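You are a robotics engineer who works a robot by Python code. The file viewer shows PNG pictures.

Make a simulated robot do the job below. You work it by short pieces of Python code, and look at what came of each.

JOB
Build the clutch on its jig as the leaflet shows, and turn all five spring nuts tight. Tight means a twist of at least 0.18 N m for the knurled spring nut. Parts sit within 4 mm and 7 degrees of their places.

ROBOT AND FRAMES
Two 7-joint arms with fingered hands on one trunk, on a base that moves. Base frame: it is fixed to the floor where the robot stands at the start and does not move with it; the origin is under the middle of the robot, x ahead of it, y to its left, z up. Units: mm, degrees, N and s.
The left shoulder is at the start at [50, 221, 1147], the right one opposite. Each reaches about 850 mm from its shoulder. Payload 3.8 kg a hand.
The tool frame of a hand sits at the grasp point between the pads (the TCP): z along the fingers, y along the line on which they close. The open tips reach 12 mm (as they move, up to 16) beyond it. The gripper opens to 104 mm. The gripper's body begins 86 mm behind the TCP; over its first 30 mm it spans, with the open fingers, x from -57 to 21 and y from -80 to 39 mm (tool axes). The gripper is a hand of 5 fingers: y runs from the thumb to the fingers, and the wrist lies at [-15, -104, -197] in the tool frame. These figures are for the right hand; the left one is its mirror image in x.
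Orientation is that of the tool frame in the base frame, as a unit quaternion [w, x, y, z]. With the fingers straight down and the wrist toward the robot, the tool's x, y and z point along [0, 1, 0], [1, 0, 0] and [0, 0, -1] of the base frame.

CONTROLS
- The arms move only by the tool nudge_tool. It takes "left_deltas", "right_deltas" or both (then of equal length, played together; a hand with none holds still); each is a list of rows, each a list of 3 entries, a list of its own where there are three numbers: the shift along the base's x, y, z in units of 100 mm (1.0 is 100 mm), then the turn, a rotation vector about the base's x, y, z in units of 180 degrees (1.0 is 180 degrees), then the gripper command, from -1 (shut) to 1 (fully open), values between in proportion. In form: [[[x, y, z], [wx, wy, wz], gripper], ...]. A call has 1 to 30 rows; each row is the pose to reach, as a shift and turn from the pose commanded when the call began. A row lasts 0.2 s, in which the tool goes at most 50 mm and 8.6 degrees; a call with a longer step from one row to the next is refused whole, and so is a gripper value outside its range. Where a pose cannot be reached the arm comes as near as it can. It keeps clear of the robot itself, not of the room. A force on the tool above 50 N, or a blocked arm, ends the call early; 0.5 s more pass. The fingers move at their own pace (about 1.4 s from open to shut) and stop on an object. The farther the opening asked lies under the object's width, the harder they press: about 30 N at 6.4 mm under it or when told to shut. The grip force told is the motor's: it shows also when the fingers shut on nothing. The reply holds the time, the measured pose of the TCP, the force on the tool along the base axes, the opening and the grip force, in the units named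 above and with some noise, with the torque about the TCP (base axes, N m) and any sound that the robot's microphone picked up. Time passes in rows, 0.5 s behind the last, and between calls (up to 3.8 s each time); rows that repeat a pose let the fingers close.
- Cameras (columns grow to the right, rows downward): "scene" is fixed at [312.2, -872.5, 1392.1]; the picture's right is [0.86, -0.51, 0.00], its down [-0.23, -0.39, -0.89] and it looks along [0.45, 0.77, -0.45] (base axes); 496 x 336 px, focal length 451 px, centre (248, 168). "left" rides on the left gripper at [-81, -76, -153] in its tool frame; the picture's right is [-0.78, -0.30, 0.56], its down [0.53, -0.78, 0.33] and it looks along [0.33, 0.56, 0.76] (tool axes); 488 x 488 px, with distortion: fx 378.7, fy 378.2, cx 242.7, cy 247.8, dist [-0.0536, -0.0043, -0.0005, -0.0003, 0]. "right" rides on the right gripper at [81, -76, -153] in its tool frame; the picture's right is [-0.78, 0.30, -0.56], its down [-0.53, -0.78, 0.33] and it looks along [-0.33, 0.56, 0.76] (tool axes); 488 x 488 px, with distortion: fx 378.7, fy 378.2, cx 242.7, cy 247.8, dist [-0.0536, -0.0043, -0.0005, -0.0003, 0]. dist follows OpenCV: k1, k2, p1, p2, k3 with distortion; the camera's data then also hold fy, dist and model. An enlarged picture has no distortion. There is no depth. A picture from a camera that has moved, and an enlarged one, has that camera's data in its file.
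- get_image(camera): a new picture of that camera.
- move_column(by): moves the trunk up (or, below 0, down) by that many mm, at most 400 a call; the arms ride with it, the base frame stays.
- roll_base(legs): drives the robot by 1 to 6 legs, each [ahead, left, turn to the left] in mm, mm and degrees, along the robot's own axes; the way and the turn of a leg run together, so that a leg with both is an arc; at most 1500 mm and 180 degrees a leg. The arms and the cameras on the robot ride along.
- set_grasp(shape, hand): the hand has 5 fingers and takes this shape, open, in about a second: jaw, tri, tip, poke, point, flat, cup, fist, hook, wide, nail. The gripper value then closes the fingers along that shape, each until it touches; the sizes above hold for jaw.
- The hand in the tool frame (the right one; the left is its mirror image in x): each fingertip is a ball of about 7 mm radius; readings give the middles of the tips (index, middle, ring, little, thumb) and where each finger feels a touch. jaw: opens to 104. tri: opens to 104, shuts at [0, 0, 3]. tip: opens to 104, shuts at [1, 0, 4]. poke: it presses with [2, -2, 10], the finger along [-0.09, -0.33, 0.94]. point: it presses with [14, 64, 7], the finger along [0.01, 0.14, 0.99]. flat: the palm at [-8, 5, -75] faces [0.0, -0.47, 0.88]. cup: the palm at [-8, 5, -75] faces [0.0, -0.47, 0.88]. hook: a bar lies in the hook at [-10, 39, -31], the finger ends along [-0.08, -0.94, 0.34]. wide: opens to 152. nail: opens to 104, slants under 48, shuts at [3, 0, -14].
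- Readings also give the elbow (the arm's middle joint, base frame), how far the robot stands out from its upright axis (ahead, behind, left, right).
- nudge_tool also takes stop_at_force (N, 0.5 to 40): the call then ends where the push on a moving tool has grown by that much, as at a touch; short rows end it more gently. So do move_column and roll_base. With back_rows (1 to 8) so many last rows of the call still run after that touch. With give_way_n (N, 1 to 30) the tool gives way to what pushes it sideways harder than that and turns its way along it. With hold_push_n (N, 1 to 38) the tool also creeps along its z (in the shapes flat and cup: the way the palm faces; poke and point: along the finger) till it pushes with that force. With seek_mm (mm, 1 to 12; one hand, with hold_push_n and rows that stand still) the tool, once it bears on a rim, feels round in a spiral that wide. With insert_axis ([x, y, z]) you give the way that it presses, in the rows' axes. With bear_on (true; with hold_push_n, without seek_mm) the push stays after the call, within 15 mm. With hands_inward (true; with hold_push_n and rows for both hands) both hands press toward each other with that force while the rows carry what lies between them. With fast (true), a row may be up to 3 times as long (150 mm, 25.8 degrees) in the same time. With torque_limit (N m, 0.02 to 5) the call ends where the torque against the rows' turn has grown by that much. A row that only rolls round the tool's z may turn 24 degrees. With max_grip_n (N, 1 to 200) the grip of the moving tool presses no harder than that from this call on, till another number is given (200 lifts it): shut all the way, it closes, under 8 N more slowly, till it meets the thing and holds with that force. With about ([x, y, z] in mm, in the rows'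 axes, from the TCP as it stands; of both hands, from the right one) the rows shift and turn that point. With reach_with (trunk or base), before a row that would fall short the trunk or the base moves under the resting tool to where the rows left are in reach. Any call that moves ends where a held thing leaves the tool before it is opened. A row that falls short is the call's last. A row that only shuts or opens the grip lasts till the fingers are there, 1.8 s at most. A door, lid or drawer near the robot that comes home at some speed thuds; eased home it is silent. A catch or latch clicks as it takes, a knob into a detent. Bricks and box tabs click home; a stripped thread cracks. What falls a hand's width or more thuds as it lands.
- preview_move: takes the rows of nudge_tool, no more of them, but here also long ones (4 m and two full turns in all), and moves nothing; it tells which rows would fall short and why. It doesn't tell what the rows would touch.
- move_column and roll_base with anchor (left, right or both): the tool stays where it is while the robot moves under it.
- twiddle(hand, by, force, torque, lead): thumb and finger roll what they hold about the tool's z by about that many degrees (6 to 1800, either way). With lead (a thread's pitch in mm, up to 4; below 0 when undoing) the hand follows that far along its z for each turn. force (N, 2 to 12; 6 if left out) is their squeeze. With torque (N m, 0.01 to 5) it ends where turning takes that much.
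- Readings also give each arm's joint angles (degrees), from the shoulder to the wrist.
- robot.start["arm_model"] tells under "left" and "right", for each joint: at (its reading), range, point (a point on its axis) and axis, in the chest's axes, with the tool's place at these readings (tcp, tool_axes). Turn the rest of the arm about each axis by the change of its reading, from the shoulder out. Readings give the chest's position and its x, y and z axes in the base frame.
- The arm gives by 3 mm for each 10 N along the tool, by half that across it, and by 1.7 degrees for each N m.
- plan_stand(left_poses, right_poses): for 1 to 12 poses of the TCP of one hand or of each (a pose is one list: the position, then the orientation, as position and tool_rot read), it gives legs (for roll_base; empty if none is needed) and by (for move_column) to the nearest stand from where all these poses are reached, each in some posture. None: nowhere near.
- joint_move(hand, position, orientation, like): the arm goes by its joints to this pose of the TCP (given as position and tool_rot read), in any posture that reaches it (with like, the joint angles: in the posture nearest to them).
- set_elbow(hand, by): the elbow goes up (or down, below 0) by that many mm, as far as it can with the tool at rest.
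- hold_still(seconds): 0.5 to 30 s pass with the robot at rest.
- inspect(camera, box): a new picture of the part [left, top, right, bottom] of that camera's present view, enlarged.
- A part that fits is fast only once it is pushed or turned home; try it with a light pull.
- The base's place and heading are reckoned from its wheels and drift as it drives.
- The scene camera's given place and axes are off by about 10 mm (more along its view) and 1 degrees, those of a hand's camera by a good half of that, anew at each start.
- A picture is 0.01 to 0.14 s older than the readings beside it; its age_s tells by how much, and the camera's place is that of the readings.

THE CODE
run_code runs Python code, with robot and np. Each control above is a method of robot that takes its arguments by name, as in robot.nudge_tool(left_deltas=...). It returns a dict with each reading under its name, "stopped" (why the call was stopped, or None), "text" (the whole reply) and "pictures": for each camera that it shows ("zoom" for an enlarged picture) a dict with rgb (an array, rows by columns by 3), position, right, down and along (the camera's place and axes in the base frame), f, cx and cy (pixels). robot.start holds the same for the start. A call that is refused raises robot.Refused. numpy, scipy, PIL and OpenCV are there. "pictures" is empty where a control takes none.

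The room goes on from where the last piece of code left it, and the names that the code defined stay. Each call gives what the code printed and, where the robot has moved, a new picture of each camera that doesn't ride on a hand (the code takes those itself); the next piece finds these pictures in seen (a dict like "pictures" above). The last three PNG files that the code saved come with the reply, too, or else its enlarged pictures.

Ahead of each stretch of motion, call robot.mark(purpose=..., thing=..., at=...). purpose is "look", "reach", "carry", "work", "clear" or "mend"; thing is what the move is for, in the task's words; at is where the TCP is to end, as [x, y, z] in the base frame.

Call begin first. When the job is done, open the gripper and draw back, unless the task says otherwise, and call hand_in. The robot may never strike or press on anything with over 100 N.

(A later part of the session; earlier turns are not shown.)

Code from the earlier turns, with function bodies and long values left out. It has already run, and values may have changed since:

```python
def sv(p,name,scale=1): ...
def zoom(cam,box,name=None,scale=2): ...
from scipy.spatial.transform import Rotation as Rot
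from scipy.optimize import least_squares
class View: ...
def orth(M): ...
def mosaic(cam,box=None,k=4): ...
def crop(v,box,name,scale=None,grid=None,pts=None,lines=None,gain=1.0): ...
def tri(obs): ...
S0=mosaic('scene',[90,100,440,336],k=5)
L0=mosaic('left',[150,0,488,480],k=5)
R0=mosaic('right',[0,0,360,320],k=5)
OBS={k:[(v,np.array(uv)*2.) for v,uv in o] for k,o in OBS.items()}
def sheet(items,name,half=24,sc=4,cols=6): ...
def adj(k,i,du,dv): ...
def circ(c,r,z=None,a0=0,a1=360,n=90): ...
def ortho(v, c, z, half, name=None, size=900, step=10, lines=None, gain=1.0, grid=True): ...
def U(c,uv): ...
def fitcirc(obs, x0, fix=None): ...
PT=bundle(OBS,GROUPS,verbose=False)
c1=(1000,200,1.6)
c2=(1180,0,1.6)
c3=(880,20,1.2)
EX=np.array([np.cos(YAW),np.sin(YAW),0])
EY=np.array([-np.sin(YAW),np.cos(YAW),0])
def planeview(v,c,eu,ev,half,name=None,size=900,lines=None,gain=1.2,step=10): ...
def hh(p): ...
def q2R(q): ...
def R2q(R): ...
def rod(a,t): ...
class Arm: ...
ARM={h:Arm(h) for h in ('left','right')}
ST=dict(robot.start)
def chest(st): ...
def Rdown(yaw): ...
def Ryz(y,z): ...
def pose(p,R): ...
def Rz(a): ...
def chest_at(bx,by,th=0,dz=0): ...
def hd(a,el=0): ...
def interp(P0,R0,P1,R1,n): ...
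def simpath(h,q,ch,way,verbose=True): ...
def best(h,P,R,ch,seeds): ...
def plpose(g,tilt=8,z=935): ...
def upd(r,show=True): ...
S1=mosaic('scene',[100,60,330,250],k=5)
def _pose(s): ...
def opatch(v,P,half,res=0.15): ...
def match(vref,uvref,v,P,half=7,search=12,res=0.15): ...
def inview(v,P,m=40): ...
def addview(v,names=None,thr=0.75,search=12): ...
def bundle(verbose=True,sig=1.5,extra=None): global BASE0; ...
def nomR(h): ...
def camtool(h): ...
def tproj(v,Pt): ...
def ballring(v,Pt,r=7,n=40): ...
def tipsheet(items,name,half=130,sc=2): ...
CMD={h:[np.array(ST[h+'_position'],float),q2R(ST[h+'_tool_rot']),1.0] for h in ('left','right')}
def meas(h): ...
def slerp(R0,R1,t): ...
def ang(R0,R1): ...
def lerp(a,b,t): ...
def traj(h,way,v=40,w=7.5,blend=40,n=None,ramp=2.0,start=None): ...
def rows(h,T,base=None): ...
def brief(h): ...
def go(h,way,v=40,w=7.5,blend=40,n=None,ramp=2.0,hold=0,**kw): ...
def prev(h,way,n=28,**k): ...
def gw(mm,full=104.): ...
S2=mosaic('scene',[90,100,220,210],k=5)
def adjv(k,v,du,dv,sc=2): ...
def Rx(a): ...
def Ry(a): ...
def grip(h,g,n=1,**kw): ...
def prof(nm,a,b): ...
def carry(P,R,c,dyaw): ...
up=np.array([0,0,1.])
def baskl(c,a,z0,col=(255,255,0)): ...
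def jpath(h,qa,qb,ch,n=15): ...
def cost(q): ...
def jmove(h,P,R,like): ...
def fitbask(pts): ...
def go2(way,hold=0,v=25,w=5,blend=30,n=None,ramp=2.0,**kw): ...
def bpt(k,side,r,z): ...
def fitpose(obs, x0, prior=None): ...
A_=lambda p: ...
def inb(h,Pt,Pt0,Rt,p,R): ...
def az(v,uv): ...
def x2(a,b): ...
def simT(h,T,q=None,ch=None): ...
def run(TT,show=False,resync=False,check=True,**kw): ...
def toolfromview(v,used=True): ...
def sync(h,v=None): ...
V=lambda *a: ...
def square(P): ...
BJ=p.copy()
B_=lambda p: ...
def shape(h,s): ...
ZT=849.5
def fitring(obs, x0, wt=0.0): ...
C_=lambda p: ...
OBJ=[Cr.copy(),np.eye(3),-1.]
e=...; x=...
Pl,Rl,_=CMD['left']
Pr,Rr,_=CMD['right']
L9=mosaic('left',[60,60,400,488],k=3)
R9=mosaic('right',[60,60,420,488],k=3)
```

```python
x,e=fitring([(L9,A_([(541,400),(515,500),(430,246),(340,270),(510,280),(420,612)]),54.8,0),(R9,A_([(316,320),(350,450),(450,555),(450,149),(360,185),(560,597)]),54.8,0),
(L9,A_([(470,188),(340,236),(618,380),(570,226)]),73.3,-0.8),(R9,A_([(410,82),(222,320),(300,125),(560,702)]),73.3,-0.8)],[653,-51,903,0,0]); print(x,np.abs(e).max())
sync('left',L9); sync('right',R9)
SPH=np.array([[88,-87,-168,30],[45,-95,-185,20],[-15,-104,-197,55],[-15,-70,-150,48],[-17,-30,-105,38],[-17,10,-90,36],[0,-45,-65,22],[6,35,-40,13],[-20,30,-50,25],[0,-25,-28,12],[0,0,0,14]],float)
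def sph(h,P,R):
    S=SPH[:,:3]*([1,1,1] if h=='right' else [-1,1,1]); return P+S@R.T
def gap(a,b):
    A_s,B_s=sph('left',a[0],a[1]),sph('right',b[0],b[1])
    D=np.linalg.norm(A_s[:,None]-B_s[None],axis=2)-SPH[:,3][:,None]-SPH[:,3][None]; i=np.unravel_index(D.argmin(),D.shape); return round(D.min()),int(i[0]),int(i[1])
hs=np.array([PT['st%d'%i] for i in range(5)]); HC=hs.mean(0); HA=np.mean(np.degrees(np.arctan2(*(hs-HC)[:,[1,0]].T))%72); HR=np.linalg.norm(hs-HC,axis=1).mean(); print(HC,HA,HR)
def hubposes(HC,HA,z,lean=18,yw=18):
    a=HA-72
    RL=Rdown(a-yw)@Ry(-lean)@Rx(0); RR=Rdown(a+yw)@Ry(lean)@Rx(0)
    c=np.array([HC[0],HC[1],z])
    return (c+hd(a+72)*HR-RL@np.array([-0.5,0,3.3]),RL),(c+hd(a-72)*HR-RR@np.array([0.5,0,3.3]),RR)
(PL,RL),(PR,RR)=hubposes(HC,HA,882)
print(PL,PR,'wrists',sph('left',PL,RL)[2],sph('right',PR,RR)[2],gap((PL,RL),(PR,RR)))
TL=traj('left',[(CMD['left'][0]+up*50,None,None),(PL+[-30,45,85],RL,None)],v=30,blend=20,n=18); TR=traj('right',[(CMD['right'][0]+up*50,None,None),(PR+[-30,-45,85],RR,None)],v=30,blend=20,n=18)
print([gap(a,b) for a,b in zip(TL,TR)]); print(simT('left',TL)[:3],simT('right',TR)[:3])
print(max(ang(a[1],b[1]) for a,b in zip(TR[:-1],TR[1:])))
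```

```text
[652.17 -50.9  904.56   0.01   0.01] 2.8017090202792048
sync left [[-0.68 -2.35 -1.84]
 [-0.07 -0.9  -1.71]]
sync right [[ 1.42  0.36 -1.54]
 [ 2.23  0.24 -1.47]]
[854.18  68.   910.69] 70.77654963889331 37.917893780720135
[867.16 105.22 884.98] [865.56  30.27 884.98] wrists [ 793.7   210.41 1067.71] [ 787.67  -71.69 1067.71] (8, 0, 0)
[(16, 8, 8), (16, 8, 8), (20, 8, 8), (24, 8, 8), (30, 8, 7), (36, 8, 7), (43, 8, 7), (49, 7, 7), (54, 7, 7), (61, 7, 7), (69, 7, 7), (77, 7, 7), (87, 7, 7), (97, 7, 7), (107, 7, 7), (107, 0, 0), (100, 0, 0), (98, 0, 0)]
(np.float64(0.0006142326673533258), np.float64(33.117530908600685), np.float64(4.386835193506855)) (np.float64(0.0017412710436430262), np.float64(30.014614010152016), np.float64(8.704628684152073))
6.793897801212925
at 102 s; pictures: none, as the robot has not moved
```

```python
robot.mark(purpose='reach',thing='hub',at=[867,105,885])
(PL,RL),(PR,RR)=hubposes(HC,HA,882,20,20); print(gap((PL,RL),(PR,RR)))
TL=traj('left',[(CMD['left'][0]+up*50,None,None),(PL+[-20,30,75],RL,None)],v=30,blend=20,n=18); TR=traj('right',[(CMD['right'][0]+up*50,None,None),(PR+[-20,-30,75],RR,None)],v=30,blend=20,n=18)
run({'left':TL,'right':TR},max_grip_n=200)
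shape('left','tip'); shape('right','tip')
TL=traj('left',[(PL+[0,0,44],RL,gw(26))],n=6); TR=traj('right',[(PR+[0,0,44],RR,gw(26))],n=6)
run({'left':TL,'right':TR}); print(ST['left_fingertips'],ST['right_fingertips'])
def hubl(c,a,z0,col=(255,0,255)):
    c=np.array([c[0],c[1],0.]); out=[(circ(c,50.3,z0+18),col)]
    for k in range(5):
        s=c+hd(a+72*k)*HR; out+=[(circ(s,2.3,z0+61.2,n=12),(255,255,0)),(circ(s,5.2,z0+39.5,n=16),(0,255,255))]
    out.append((np.array([c+hd(a+72*k)*20.8+up*(z0+18) for k in range(6)]),col)); return out
LA=mosaic('left',[100,100,420,440],k=4); RA=mosaic('right',[70,100,390,440],k=4)
for v,nm in ((LA,'a.png'),(RA,'b.png')): crop(v,[0,0,v.img.shape[1],v.img.shape[0]],nm,0.7,gain=1.3,lines=hubl(HC,HA,ZT))
```

```text
(27, 0, 0)
left t=106.6 P [846.  134.1 959. ] cmd [847.24 135.3  959.93] dang 0.3 F [0.4, 0.1, 0.2] M [0.0, 0.02, 0.04] w 26.2 gf 0.0 q [81, 32, -47, 60, 79, -71, 1]
right t=106.6 P [845.7  -0.2 962. ] cmd [845.64   0.19 959.93] dang 0.2 F [-0.6, 0.8, -0.1] M [0.0, -0.04, 0.01] w 25.2 gf 0.1 q [104, 13, -94, 56, 96, -48, 30]
left t=107.5 P [845.9 134.3 958.8] cmd [847.24 135.3  959.93] dang 0.2 F [0.2, -0.4, 0.4] M [0.06, -0.01, 0.03] w 90.6 gf 0.1 q [81, 32, -47, 60, 79, -71, 2]
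[[-0.1, 58.0, 2.0], [9.6, -3.5, -47.2], [24.7, -6.5, -56.5], [37.2, -7.5, -63.1], [-0.6, -56.9, 2.3]]
right t=108.7 P [845.7  -0.4 962. ] cmd [845.64   0.19 959.93] dang 0.2 F [-0.5, -0.2, 0.0] M [0.0, -0.01, 0.01] w 99.0 gf 0.0 q [104, 14, -94, 56, 96, -48, 30]
[[0.3, 57.5, 2.2], [-8.6, -2.9, -47.6], [-25.4, -7.2, -55.3], [-36.0, -8.2, -60.9], [0.8, -58.0, 2.1]]
left t=110.4 P [867.2 104.  928.8] cmd [867.24 105.3  928.93] dang 0.3 F [0.9, 0.5, 0.2] M [0.01, -0.01, 0.02] w 29.9 gf 7.7 q [81, 26, -50, 52, 78, -67, 0]
right t=110.4 P [864.   30.9 929.9] cmd [865.64  30.19 928.93] dang 0.2 F [-0.2, 0.4, 0.4] M [-0.02, 0.0, 0.02] w 29.5 gf 0.0 q [99, 3, -92, 40, 97, -47, 23]
[[-1.0, 16.1, 3.1], [9.1, -3.3, -48.3], [24.7, -6.5, -56.5], [37.2, -7.5, -63.1], [0.2, -20.4, 2.7]] [[0.4, 20.7, 3.3], [-8.6, -2.9, -47.6], [-25.4, -7.2, -55.3], [-36.0, -8.2, -60.9], [-0.3, -22.7, 3.3]]
at 110 s; pictures: scene, a.png, b.png
```

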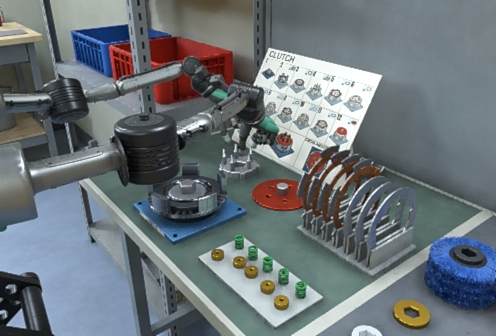

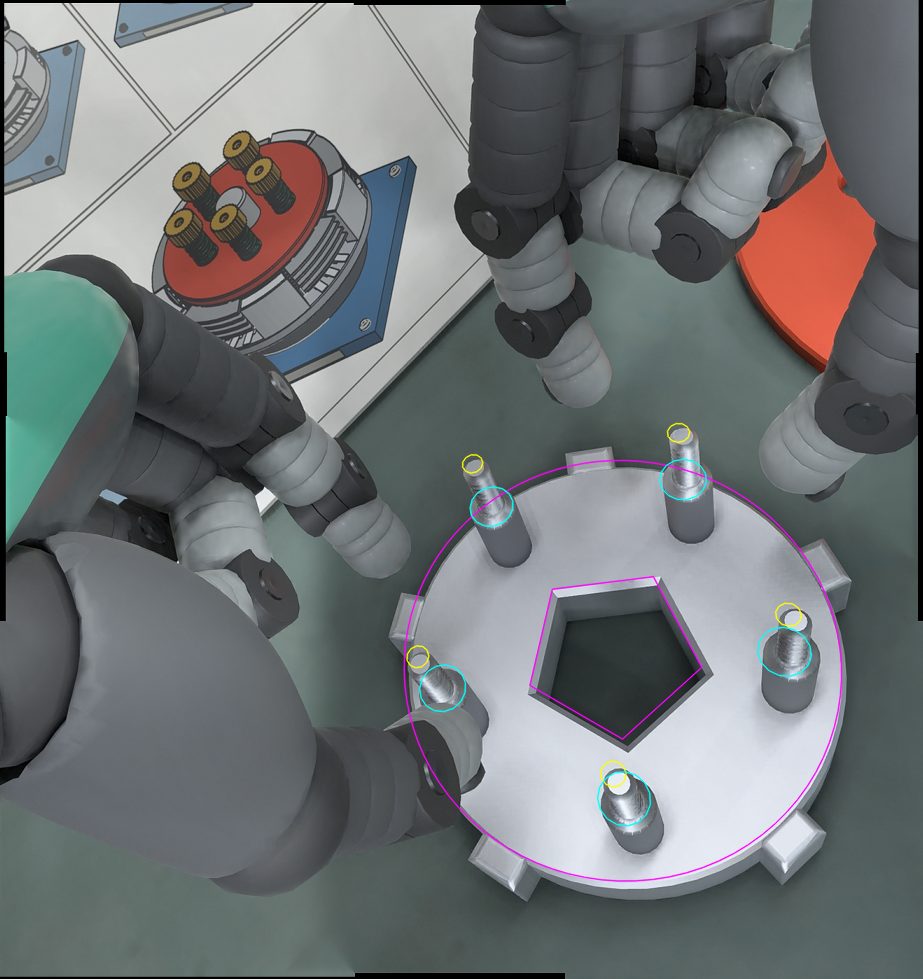

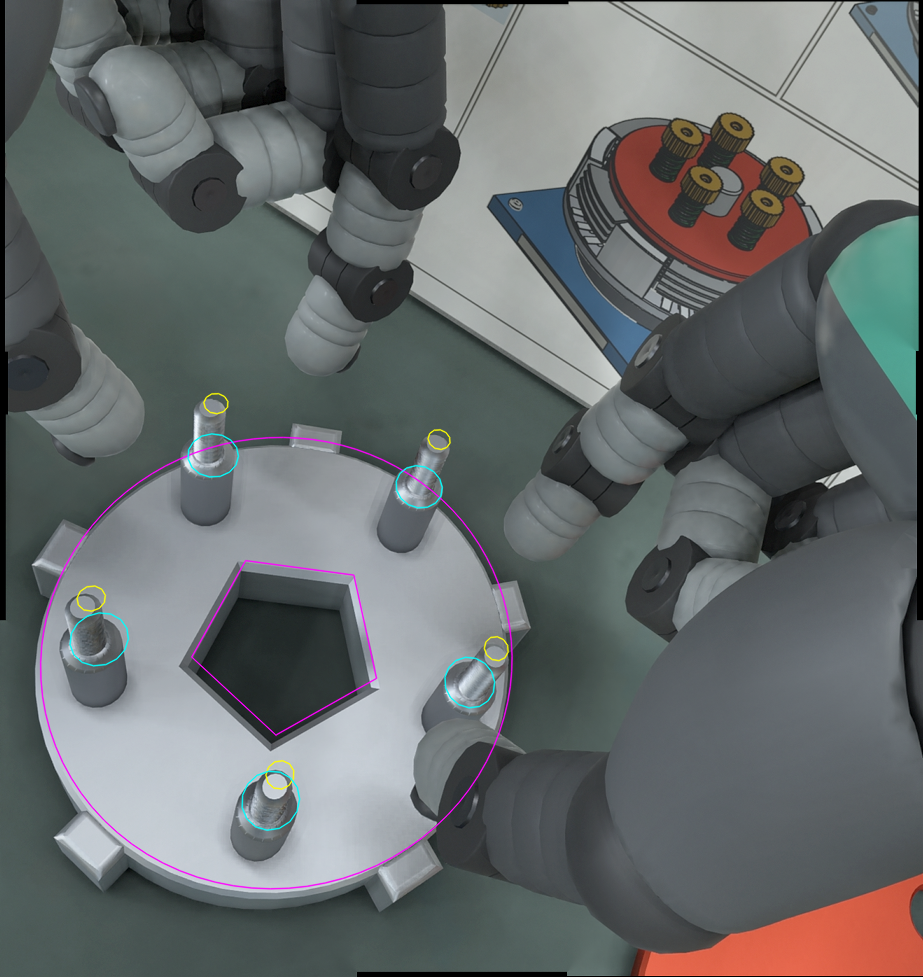

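```python
D_=lambda p:np.array(p,float)/0.7
for k,a,b in [('st1',(420,662),(212,407)),('st2',(476,466),(436,443)),('st3',(682,437),(494,656)),('st4',(795,621),(275,785)),('st0',(618,783),(84,606))]:
    OBS[k]+=[(LA,D_(a)),(RA,D_(b))]; print(k,*tri([(LA,D_(a)),(RA,D_(b))]))
bundle(verbose=False,extra=square)
for k in ['st0','st1','st3','jA','jC']: print(k,PT[k],np.array([np.linalg.norm(v.proj(PT[k])-uv) for v,uv in OBS[k]]))
print(LA.d,RA.d)
hs=np.array([PT['st%d'%i] for i in range(5)]); HC=hs.mean(0); HA=np.mean(np.degrees(np.arctan2(*(hs-HC)[:,[1,0]].T))%72); HR=np.linalg.norm(hs-HC,axis=1).mean(); print(HC,HA,HR)
def tool_est(v):
    pos,R=v.pose(); p,Rc=camtool(v.cam); Rt=R@Rc.T; return pos-Rt@p,Rt
for h,v in (('left',LA),('right',RA)): print(h,tool_est(v)[0]-CMD[h][0],meas(h)[0]-CMD[h][0],Rot.from_matrix(tool_est(v)[1]@CMD[h][1].T).as_rotvec()*57.3)
```

```text
st1 [865.98 104.12 909.45] [0.09 0.09]
st2 [890.98  67.02 910.65] [0.02 0.02]
st3 [864.73  31.06 908.27] [0.02 0.02]
st4 [821.67  45.93 908.81] [0. 0.]
st0 [822.61  91.28 908.82] [0.03 0.03]
scene [ 11.25  -1.95 -12.82   0.47  -0.05   0.83] +- [2.07 1.75 1.75 0.09 0.11 0.09]
left [  3.07  -3.01 -12.33   0.3   -0.01  -0.23] +- [0.53 0.59 0.68 0.09 0.09 0.07]
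right [-1.25 -0.76  7.25 -0.29 -0.55 -0.06] +- [0.63 0.63 0.71 0.12 0.13 0.08]
base [ 3.33 -1.86  0.07] cost 73.48154881941167
st0 [822.75  90.93 911.39] [0.51 0.99 1.27 0.5 ]
st1 [865.74 103.73 911.37] [0.42 0.43 0.61 0.36 0.9 ]
st3 [864.11  31.62 911.35] [0.49 0.27 1.11 1.1 ]
jA [725.75  41.29 863.14] [0.62 1.4  0.69 0.7  0.51 0.9  0.66 1.92]
jC [ 580.85 -143.65  863.15] [0.4  0.85 0.51]
[ 0.28 -0.03  0.02 -0.   -0.03  0.02] [ 0.21  0.11 -0.07  0.01 -0.02 -0.  ]
[853.11  67.94 911.38] 70.78431483728228 38.00412365770568
left [-1.5  -0.85  0.59] [-0.04 -1.3  -0.13] [0.18 0.16 0.17]
right [-3.4   1.09  0.82] [-1.64  0.71  0.97] [0.11 0.02 0.17]
at 110 s; pictures: none, as the robot has not moved
```

```python
CMD['left'][0]=CMD['left'][0]+V(-0.8,-1.0,0.2); CMD['right'][0]=CMD['right'][0]+V(-2.3,0.9,0.9)
ZT=850.0
(PL,RL),(PR,RR)=hubposes(HC,HA,883,20,20)
TL=traj('left',[(PL+up*25,RL,None),(PL,None,None)],n=6); TR=traj('right',[(PR+up*25,RR,None),(PR,None,None)],n=6)
run({'left':TL,'right':TR}); print(ST['left_fingertips'],ST['right_fingertips'])
LB=mosaic('left',[100,100,420,440],k=4); RB=mosaic('right',[70,100,390,440],k=4)
for v,nm in ((LB,'a.png'),(RB,'b.png')): crop(v,[0,0,v.img.shape[1],v.img.shape[0]],nm,0.7,gain=1.3,lines=hubl(HC,HA,ZT))
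for h,v,k in (('left',LB,'st1'),('right',RB,'st3')):
    P,R=tool_est(v); print(h,(np.r_[PT[k][:2],883]-P)@R)
```

```text
left t=112.0 P [867.3 104.7 886.8] cmd [866.19 105.32 885.93] dang 0.3 F [0.3, 0.6, 0.1] M [0.01, 0.02, 0.0] w 25.2 gf 0.1 q [78, 26, -50, 50, 78, -63, -4]
right t=112.0 P [866.5  30.5 883.1] cmd [864.6   30.04 885.93] dang 0.2 F [-0.3, -1.0, -0.5] M [0.0, -0.02, -0.04] w 22.3 gf 0.0 q [95, 1, -94, 35, 100, -43, 19]
[[0.1, 20.2, 3.6], [9.4, -3.2, -46.4], [25.1, -7.2, -55.1], [35.6, -7.9, -62.7], [0.3, -21.1, 2.8]] [[0.2, 20.3, 3.0], [-9.1, -3.5, -46.7], [-24.0, -7.1, -54.7], [-36.0, -8.2, -60.9], [0.0, -21.4, 2.6]]
left [-0.48 -0.68  5.02]
right [ 1.15 -1.33  1.03]
at 112 s; pictures: scene, a.png, b.png
```

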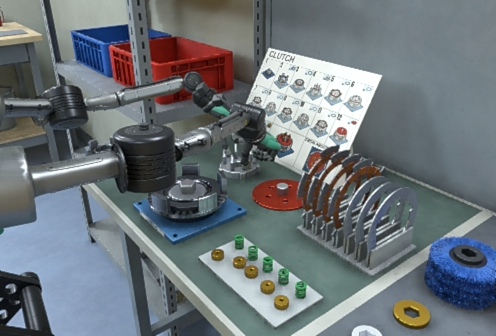

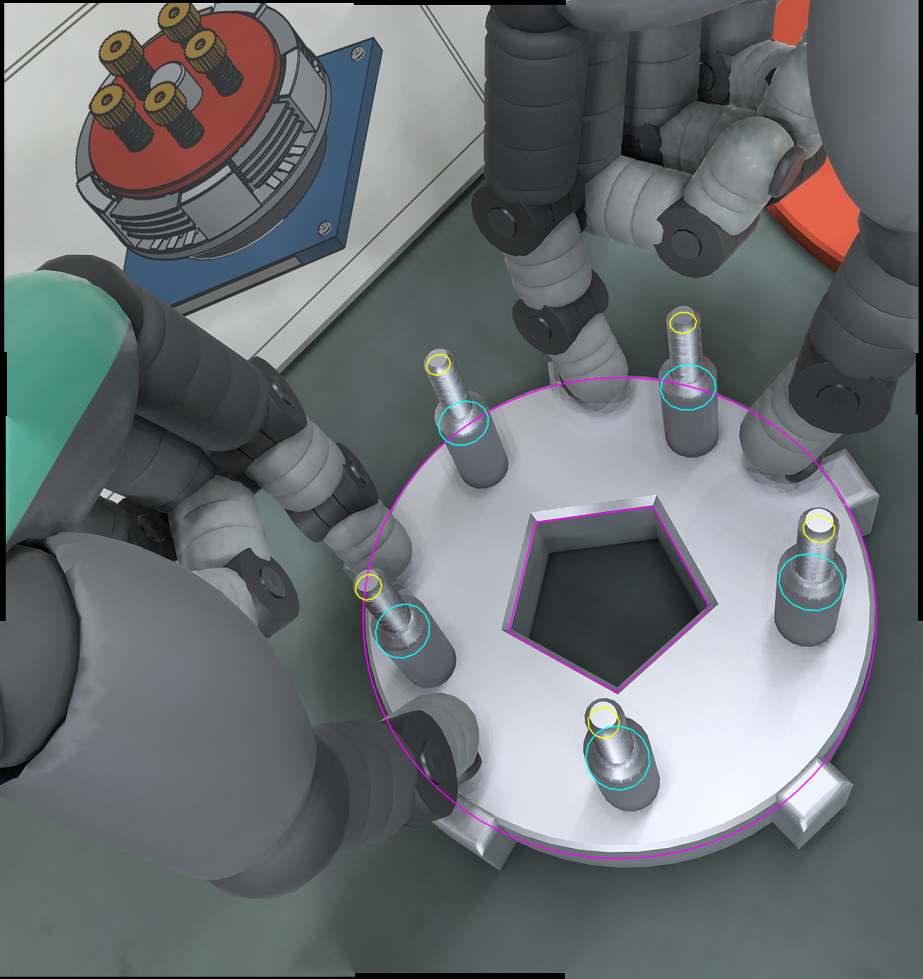

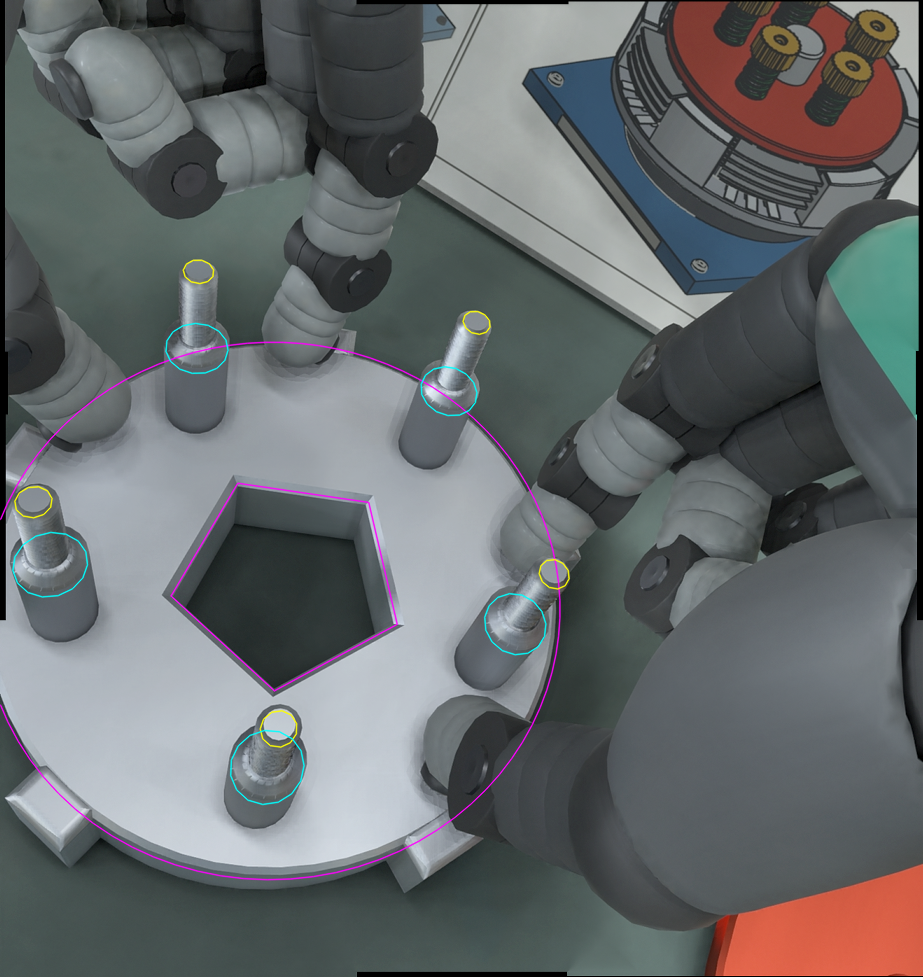

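```python
def pnp(v,obs,sp=1.0,sr=0.15):
    v.d=np.zeros(6)
    def f(d):
        v.d=d
        return np.concatenate([(v.proj(P)-uv)*np.linalg.norm(P-v.pos0)/v.f/0.15 for P,uv in obs]+[d[:3]/sp,d[3:]/sr])
    s=least_squares(f,np.zeros(6),loss='soft_l1',f_scale=2); f(s.x); return s.x
ks=['st1','st2','st3','st4','st0']
print(pnp(LB,[(PT[k],D_(p)) for k,p in zip(ks,[(368,581),(438,360),(683,317),(819,522),(603,716)])]))
print(pnp(RB,[(PT[k],D_(p)) for k,p in zip(ks,[(198,271),(476,321),(554,574),(280,726),(35,499)])]))
for h,v,k in (('left',LB,'st1'),('right',RB,'st3')):
    P,R=tool_est(v); tip=P+R@np.array([0,0,3.1]); print(h,'pinch',tip,'stud in tool',(np.r_[PT[k][:2],tip[2]]-P)@R, 'P-cmd',P-CMD[h][0])
    p=robot.get_image(camera=h)['pictures'][h]; print(p['position']-v.pos0)
```

```text
[-0.56  0.44 -0.28  0.05 -0.02  0.02]
[-0.46 -0.03  0.39 -0.02 -0.04 -0.02]
left pinch [866.27 105.14 884.37] stud in tool [-1.41  0.01  3.61] P-cmd [0.46 0.8  1.36]
[-0. -0.  0.]
right pinch [865.15  31.57 881.1 ] stud in tool [ 0.36 -0.97  3.23] P-cmd [ 0.9   0.53 -1.92]
[ 0. -0.  0.]
at 112 s; pictures: none, as the robot has not moved
```

```python
def horiz(v): v=np.array([v[0],v[1],0.]); return v/np.linalg.norm(v)
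Pl=CMD['left'][0]+horiz(RL[:,0])*-1.3+up*-0.8; Pr=CMD['right'][0]+horiz(RR[:,0])*0.3+horiz(RR[:,1])*-0.8+up*2.2
run({'left':[(Pl,RL,gw(26))]+[(Pl,RL,-1)]*5,'right':[(Pr,RR,gw(26))]+[(Pr,RR,-1)]*5})
print(ST['left_fingertips'],ST['right_fingertips'])
if min(ST['left_grasp_force'],ST['right_grasp_force'])>20 and min(ST['left_width'],ST['right_width'])>2:
    H0=np.r_[HC[:2],ZT]; OBJ=[H0.copy(),Rz(HA),-1.]; REL={h:(Rz(HA).T@(CMD[h][0]-H0),Rz(HA).T@CMD[h][1]) for h in ('left','right')}
    robot.mark(purpose='carry',thing='hub',at=[672,-17,942])
    go2([(H0+up*16,None,None)],v=4,hold=2)
    print(ST['left_fingertips'],ST['right_fingertips'])
LB=mosaic('left',[100,100,420,440],k=4); RB=mosaic('right',[70,100,390,440],k=4)
for v,nm in ((LB,'a.png'),(RB,'b.png')): crop(v,[0,0,v.img.shape[1],v.img.shape[0]],nm,0.7,gain=1.3,lines=hubl(HC,HA,ZT+14))
```

```text
> left_mean force: [-0.9, -1.22, 0.11]
  > left_touch: [[2.9, 6.7, -20.5], [3.9, 4.8, -28.9], -, -, -]
  > right_mean force: [0.35, 0.5, 0.14]
  > stopped in row 6 (right hand): the held thing left the tool; the commanded pose is now the measured one
STOPPED: stopped in row 6 (right hand): the held thing left the tool; the commanded pose is now the measured one
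left t=114.8 P [865.8 103.3 885.5] cmd [865.8 103.3 885.5] dang 0.0 F [-1.8, -0.6, 0.5] M [-0.05, 0.05, 0.05] w 1.5 gf 30.6 q [77, 26, -50, 50, 78, -63, -3]
right t=114.8 P [865.1  29.3 886. ] cmd [865.1  29.3 886. ] dang 0.0 F [-1.1, 0.2, -0.3] M [0.02, 0.02, 0.01] w 0.0 gf 22.3 q [96, 1, -95, 36, 99, -43, 20]
[[-2.3, -3.0, 1.0], [9.8, -4.4, -52.0], [24.7, -6.8, -59.1], [35.9, -6.9, -65.5], [5.4, -5.1, 1.1]] [[2.6, -1.7, 1.6], [-8.8, -3.8, -47.9], [-25.1, -7.4, -55.7], [-36.0, -8.2, -60.9], [-7.7, 0.0, 0.1]]
at 115 s; pictures: scene, a.png, b.png
```

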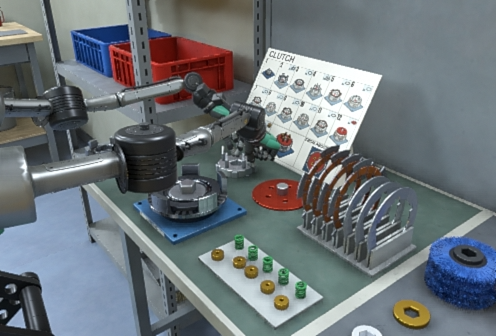

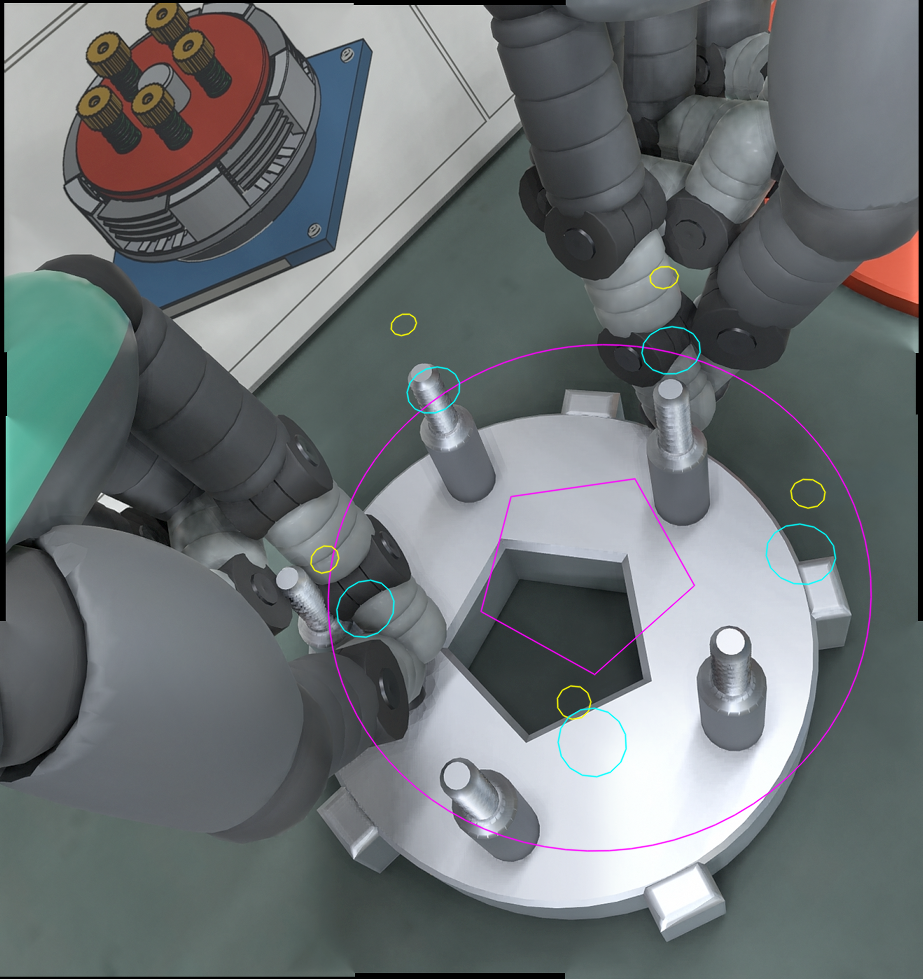

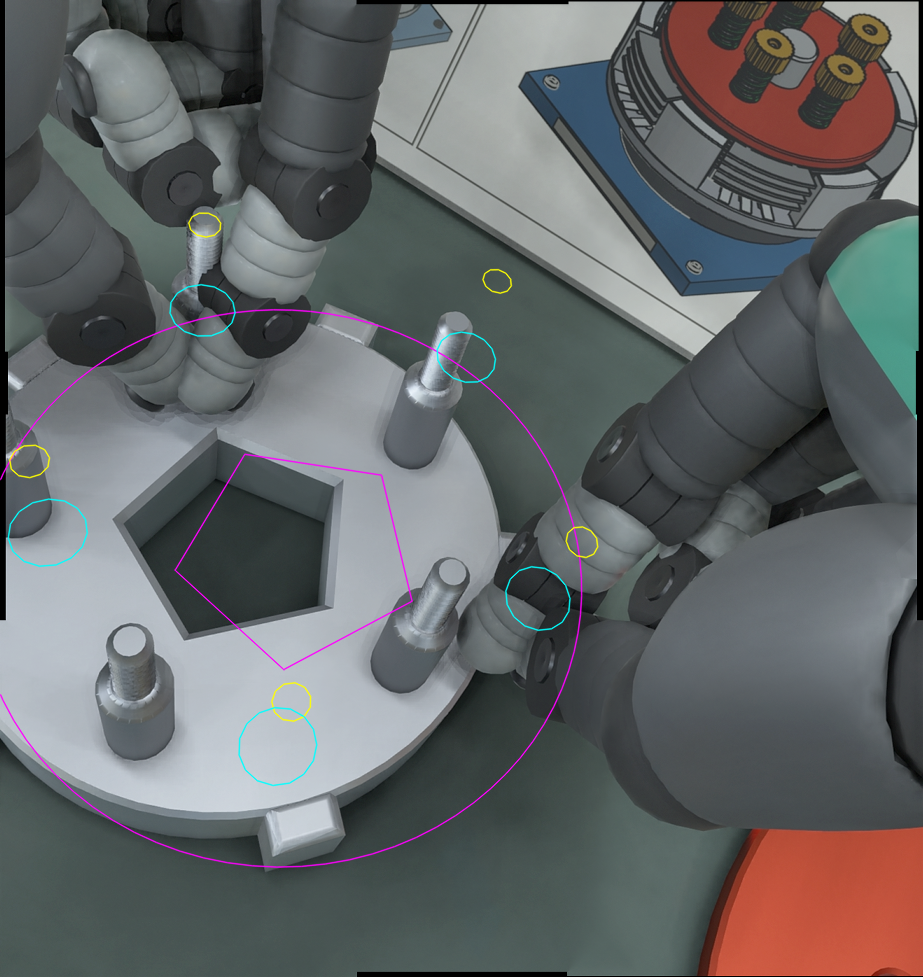

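```python
obsH=[((287,578),(203,222)),((423,374),(455,322)),((670,390),(452,572)),((730,641),(129,640))]
Ps=np.array([tri([(LB,D_(a)),(RB,D_(b))])[0] for a,b in obsH]); print(Ps)
def fithub(Ps,ks,a0):
    def f(x): return np.concatenate([x[:2]+HR*hd(x[2]+72*k)[:2]-P[:2] for P,k in zip(Ps,ks)])
    s=least_squares(f,[853,68,a0]); return s.x,np.abs(s.fun).max()
x,e=fithub(Ps,[0,-1,-2,-3],70); print(x,e)
HC=np.array([x[0],x[1],911.4]); HA=x[2]
# slant of the thumb's and index's last links at the wide opening, from the early side view of the right hand
Pt=np.array([591.5,-414.7,1078.]); Rt=Rdown(-0.17)
for nm,uv,xx in (('thumb DIP',(572,705),-9),('thumb tip',(540,772),0),('thumb MCP',(580,580),0)):
    print(nm,((S1.onplane(V(*uv),Pt+Rt[:,0]*xx,Rt[:,0])-Pt)@Rt).round(1))
crop(S1,[480,420,1050,820],'a.png',2,gain=1.3)
crop(S2,[300,80,440,290],'b.png',4,gain=1.3)
```

```text
[[872.78 110.46 914.89]
 [886.22  69.29 916.53]
 [852.21  42.97 916.23]
 [816.6   67.7  916.31]]
[851.21  80.17  55.16] 1.3711594685598811
thumb DIP [ -9.  -49.6 -19.4]
thumb tip [  0.  -56.    4.1]
thumb MCP [ -0.  -41.1 -50.2]
at 115 s; pictures: a.png, b.png
```

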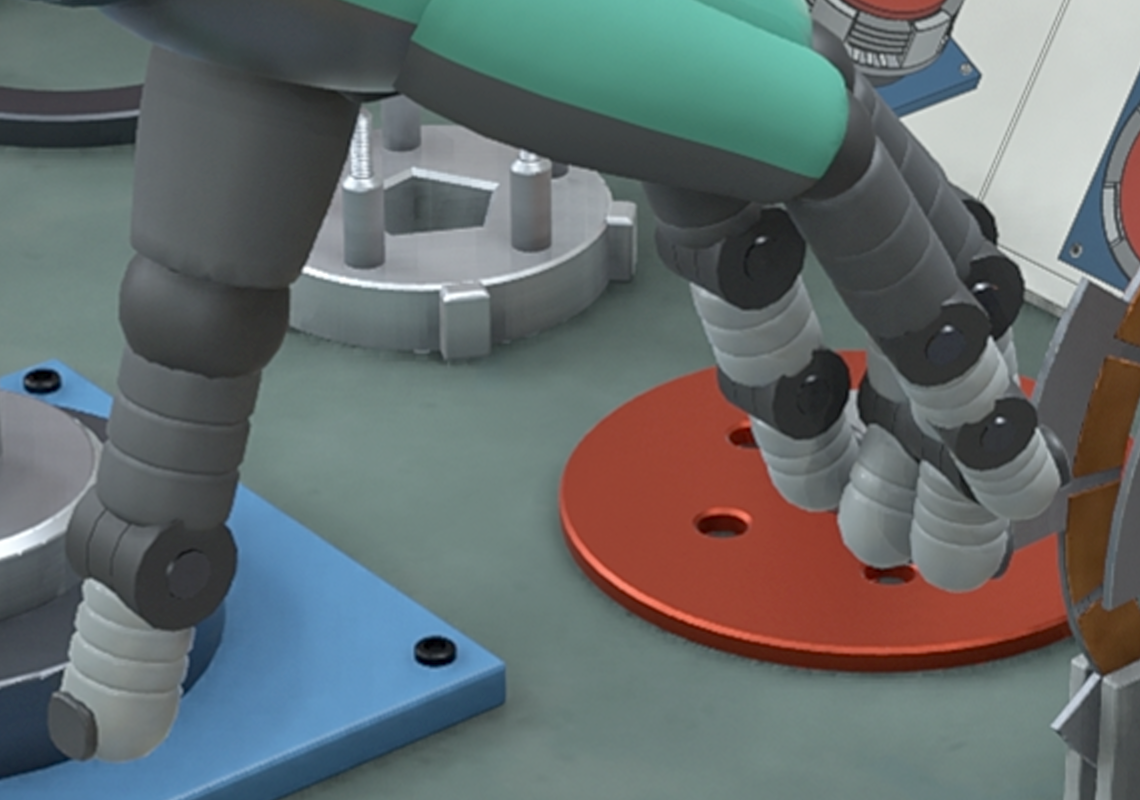

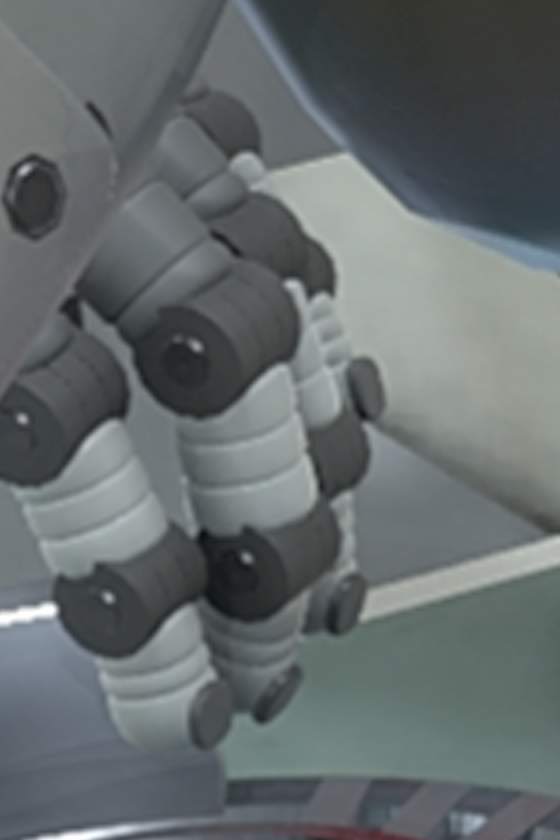

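```python
# plates in the rack, from the early views with the present calibration
fo=[((116,256),None),((196,297),(543,50)),((284,340),(657,150)),((371,384),(768,246))]
T1=tri([(S0,U(c1,(116,256))),(L0,U(c2,(730,335)))])[0]; T1b=tri([(S0,U(c1,(57,472))),(L0,U(c2,(862,688)))])[0]; T1c=tri([(S0,U(c1,(243,100))),(L0,U(c2,(479,52)))])[0]
print(T1,T1b,T1c)
TC=[T1]+[tri([(S0,U(c1,a)),(R0,U(c3,b))])[0] for a,b in fo[1:]]; print(np.array(TC))
FC=[t+EX*88*np.cos(np.radians(36))-up*88*np.sin(np.radians(36)) for t in TC]; print(np.array(FC))
ch=chest(ST); qr=np.array(ST['right_joint angles'])
def fgrasp(c,r=74,el=18,back=0): 
    z=hd(6.9,-el); return c-z*(r+back)-z*3.5,Ryz(-EY,z)
Pp,Rp=fgrasp(FC[3],back=45); print(Pp)
Rmid=Ryz(hd(-20),hd(0,-60))
o=simpath('right',qr,ch,[('up',CMD['right'][0]+up*50,CMD['right'][1]),('mid',(740,-170,1020),Rmid),('pre',Pp,Rp)])
```

```text
[ 820.22 -258.96  994.4 ] [ 802.5  -261.15  938.72] [ 861.37 -254.08 1024.29]
[[ 820.22 -258.96  994.4 ]
 [ 823.17 -286.66  994.26]
 [ 827.68 -314.28  993.63]
 [ 830.24 -342.31  994.11]]
[[ 890.9  -250.4   942.68]
 [ 893.85 -278.1   942.53]
 [ 898.35 -305.72  941.9 ]
 [ 900.92 -333.76  942.38]]
[ 785.26 -347.75  980.24]
  up       err 0.0 marg 25 step 3 [ 99.   2. -91.  37.  97. -48.  21.] [ 510. -251. 1120.]
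  mid      err 0.0 marg 23 step 20 [ 112.   44. -100.  121.   31.  -88.  107.] [ 444. -453. 1167.]
  pre      err 0.0 marg 3 step 6 [ 68.  61. -71. 117.  -3. -85. 169.] [ 364. -513. 1044.]
at 115 s; pictures: none, as the robot has not moved
```

```python
Pp,Rp=fgrasp(FC[3],back=60)
m,qp=best('right',Pp,Rp,ch,[[33,17,-32,103,-39,-78,139]]); print(m,qp)
qu=ARM['right'].ik(CMD['right'][0]+V(-10,-20,70),CMD['right'][1],qr,ch)[0]
P,d,sk=jpath('right',qu,qp,ch,13); print(d,sk)
for t in np.linspace(0,1,13):
    p_,R_,pts,_=ARM['right'].fk(qu+(qp-qu)*t,ch); S_=sph('right',p_,R_); print(p_.round(),R_[:,2].round(2),'cam',S_[0].round(),'wrist',S_[2].round(),'elbow',pts[3].round())
lug=HA+36+72
yawH=lug-186; RH=Rdown(yawH)@Rx(2.5); PH=np.r_[HC[:2],0]-Rdown(yawH)@V(8.5,13.3,0)+up*861.5; print(yawH,PH)
simpath('left',np.array(ST['left_joint angles']),ch,[('up',PH+up*80,RH),('g',PH,RH)])
```

```text
24.001232904361686 [ 23.08  25.38 -13.22 120.   -27.02 -74.37 127.34]
111.69670098064094 80.47202745956668
[855.   9. 956.] [-0.11  0.33 -0.94] cam [ 765.    4. 1144.] wrist [ 783. -102. 1136.] elbow [ 510. -287. 1138.]
[828.  26. 920.] [-0.17  0.35 -0.92] cam [ 752.   20. 1114.] wrist [ 766.  -87. 1102.] elbow [ 509. -294. 1107.]
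[806.  39. 895.] [-0.2   0.39 -0.9 ] cam [ 739.   29. 1092.] wrist [ 748.  -78. 1077.] elbow [ 505. -301. 1077.]
[792.  45. 881.] [-0.19  0.44 -0.88] cam [ 729.   32. 1080.] wrist [ 730.  -74. 1060.] elbow [ 498. -309. 1048.]
[786.  44. 876.] [-0.15  0.5  -0.86] cam [ 722.   28. 1074.] wrist [ 712.  -77. 1048.] elbow [ 488. -317. 1019.]
[787.  33. 876.] [-0.07  0.56 -0.83] cam [ 719.   14. 1073.] wrist [ 696.  -87. 1041.] elbow [ 474. -325.  992.]
[794.  11. 882.] [ 0.04  0.61 -0.79] cam [ 718.   -8. 1075.] wrist [ 681. -103. 1037.] elbow [ 457. -334.  967.]
[804. -23. 890.] [ 0.18  0.64 -0.75] cam [ 718.  -40. 1080.] wrist [ 666. -124. 1034.] elbow [ 438. -343.  943.]
[814. -70. 902.] [ 0.35  0.64 -0.69] cam [ 716.  -81. 1086.] wrist [ 651. -150. 1032.] elbow [ 416. -353.  923.]
[ 820. -129.  916.] [ 0.52  0.58 -0.62] cam [ 708. -129. 1093.] wrist [ 634. -179. 1031.] elbow [ 391. -362.  905.]
[ 816. -198.  934.] [ 0.7   0.47 -0.54] cam [ 692. -181. 1100.] wrist [ 615. -209. 1030.] elbow [ 365. -372.  890.]
[ 801. -274.  956.] [ 0.84  0.31 -0.44] cam [ 666. -232. 1110.] wrist [ 593. -240. 1030.] elbow [ 337. -381.  879.]
[ 771. -349.  985.] [ 0.94  0.11 -0.31] cam [ 629. -279. 1120.] wrist [ 568. -269. 1031.] elbow [ 307. -391.  871.]
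-22.843101097288297 [835.66  77.5  861.5 ]
  up       err 0.0 marg 43 step 9 [ 84.  29. -61.  71.  62. -72.  13.] [ 477.  291. 1066.]
  g        err 0.0 marg 46 step 3 [ 77.  29. -63.  70.  59. -63.  13.] [ 468.  291. 1035.]
at 115 s; pictures: none, as the robot has not moved
```

```python
Rmid=slerp(CMD['right'][1],Rp,0.35)
TR=traj('right',[(CMD['right'][0]+up*60,None,gw(14)),((740,-130,1040),Rmid,None)],v=35,blend=25)
w=simT('right',TR); print(w[:3],w[3][-1]); qm=w[3][-1]
P,d,sk=jpath('right',qm,qp,ch,9); print(d,sk)
for t in np.linspace(0,1,9):
    p_,R_,pts,_=ARM['right'].fk(qm+(qp-qm)*t,ch); S_=sph('right',p_,R_); print(p_.round(),R_[:,2].round(2),'cam',S_[0].round(),'wrist',S_[2].round(),'elbow',pts[3].round())
```

```text
(np.float64(0.0025724575969758726), np.float64(23.92726313426181), np.float64(18.201847596232724)) [105.11  56.32 -88.82 119.11  46.96 -54.89 103.4 ]
57.26804912275859 0.0
[ 740. -130. 1040.] [ 0.32  0.54 -0.78] cam [ 614. -126. 1206.] wrist [ 578. -220. 1165.] elbow [ 403. -498. 1142.]
[ 745. -104. 1046.] [ 0.37  0.57 -0.73] cam [ 608. -107. 1203.] wrist [ 575. -198. 1155.] elbow [ 418. -485. 1112.]
[ 752.  -87. 1057.] [ 0.44  0.61 -0.66] cam [ 604.  -98. 1203.] wrist [ 571. -184. 1145.] elbow [ 427. -472. 1078.]
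[ 761.  -85. 1068.] [ 0.52  0.65 -0.56] cam [ 604. -100. 1205.] wrist [ 570. -177. 1137.] elbow [ 428. -459. 1040.]
[ 773. -101. 1075.] [ 0.61  0.65 -0.47] cam [ 609. -115. 1204.] wrist [ 570. -179. 1126.] elbow [ 420. -445. 1001.]
[ 785. -137. 1074.] [ 0.71  0.6  -0.38] cam [ 617. -142. 1198.] wrist [ 572. -190. 1112.] elbow [ 404. -432.  963.]
[ 794. -193. 1059.] [ 0.81  0.49 -0.31] cam [ 626. -179. 1182.] wrist [ 574. -209. 1092.] elbow [ 380. -418.  927.]
[ 792. -266. 1029.] [ 0.9   0.33 -0.29] cam [ 632. -226. 1156.] wrist [ 574. -236. 1065.] elbow [ 347. -404.  896.]
[ 771. -349.  985.] [ 0.94  0.11 -0.31] cam [ 629. -279. 1120.] wrist [ 568. -269. 1031.] elbow [ 307. -391.  871.]
at 115 s; pictures: none, as the robot has not moved
```

```python
robot.mark(purpose='mend',thing='hub',at=[836,78,862])
TL=traj('left',[(CMD['left'][0]+up*62,None,gw(14))],n=5)
TL=TL+[TL[-1]]*2; TL+=traj('left',[(PH+V(0,8,85),RH,None)],n=len(TR)-len(TL),start=TL[-1])
print([gap(a,b)[0] for a,b in zip(TL,TR)])
r=run({'left':TL,'right':TR})
if not r['stopped']:
    jmove('right',Pp,Rp,qp)
    shape('left','wide')
    go('left',[(PH+up*62,RH,gw(134,152))],n=3,ramp=1); print(ST['left_fingertips'])
LC=mosaic('left',[60,60,420,488],k=3)
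crop(LC,[0,0,LC.img.shape[1],LC.img.shape[0]],'a.png',0.9,gain=1.3,lines=hubl(HC,HA,ZT))
```

```text
[26, 27, 41, 69, 101, 135, 169, 184, 150, 139]
Traceback (most recent call last):
  File "code86", line 6, in <module>
    r=run({'left':TL,'right':TR})
  File "code50", line 15, in run
    r=robot.nudge_tool(**{h+'_deltas':rows(h,T[a:b]) for h,T in TT.items()},**kw); upd(r,show)
Refused: row 9 steps farther than a row can; nothing moved
at 115 s; pictures: scene
```

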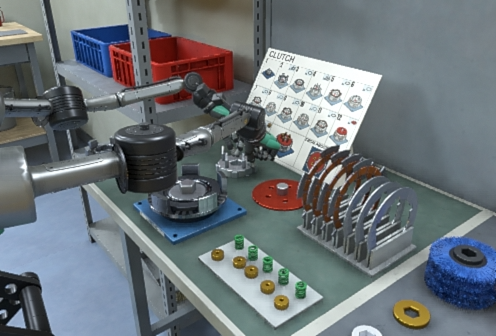

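```python
TR=traj('right',[(CMD['right'][0]+up*60,None,gw(14)),((740,-130,1040),Rmid,None)],v=28,blend=25)
TL=traj('left',[(CMD['left'][0]+up*62,None,gw(14)),(PH+V(0,8,85),RH,None)],n=len(TR),blend=12,v=20,w=6)
print([gap(a,b)[0] for a,b in zip(TL,TR)])
r=run({'left':TL,'right':TR})
if not r['stopped']:
    jmove('right',Pp,Rp,qp)
    shape('left','wide')
    go('left',[(PH+up*62,RH,gw(134,152))],n=3,ramp=1); print(ST['left_fingertips'])
```

```text
[26, 28, 35, 54, 77, 94, 105, 117, 130, 142, 140, 139]
left t=117.7 P [835.9  84.4 945.9] cmd [835.66  85.5  946.5 ] dang 0.6 F [0.1, -0.6, -0.2] M [-0.01, -0.03, -0.01] w 13.9 gf 0.2 q [84, 30, -60, 72, 62, -72, 12]
right t=117.7 P [ 740.9 -128.1 1040.9] cmd [ 740. -130. 1040.] dang 0.4 F [0.1, 0.3, 0.0] M [-0.02, 0.01, -0.02] w 13.0 gf 0.1 q [118, 55, -102, 119, 48, -50, 109]
right t=120.6 P [ 770.5 -349.5  985.4] cmd [ 771.09 -349.47  984.87] dang 0.2 F [-0.7, 0.0, -1.1] M [0.0, 0.01, -0.01] w 13.0 gf 0.0 q [43, 55, -43, 120, -11, -84, 156]
left t=121.5 P [836.   84.2 945.8] cmd [835.66  85.5  946.5 ] dang 0.6 F [0.3, 0.4, 0.3] M [0.01, -0.06, 0.01] w 147.7 gf 0.0 q [84, 30, -60, 72, 62, -72, 12]
[[-4.3, 79.4, -12.2], [11.0, 80.1, -10.8], [27.7, 75.4, -12.3], [46.3, 69.8, -29.8], [1.7, -83.0, -13.3]]
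left t=122.6 P [837.7  78.3 924.6] cmd [835.66  77.5  923.5 ] dang 0.6 F [-0.6, 0.8, 0.4] M [0.04, 0.02, -0.02] w 133.2 gf 0.0 q [82, 30, -60, 72, 61, -70, 13]
[[-6.2, 72.7, -6.6], [10.9, 74.7, -5.3], [27.0, 75.2, -9.3], [43.2, 71.6, -30.2], [-0.1, -72.6, -6.7]]
at 123 s; pictures: scene
```

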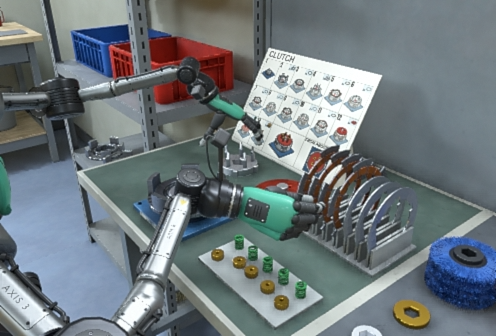

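```python
LC=mosaic('left',[60,60,420,488],k=3)
crop(LC,[0,0,LC.img.shape[1],LC.img.shape[0]],'a.png',0.9,gain=1.3,lines=hubl(HC,HA,ZT))
zoom('scene',[180,95,300,190],'b.png')
```

```text
at 123 s; pictures: a.png, b.png
```

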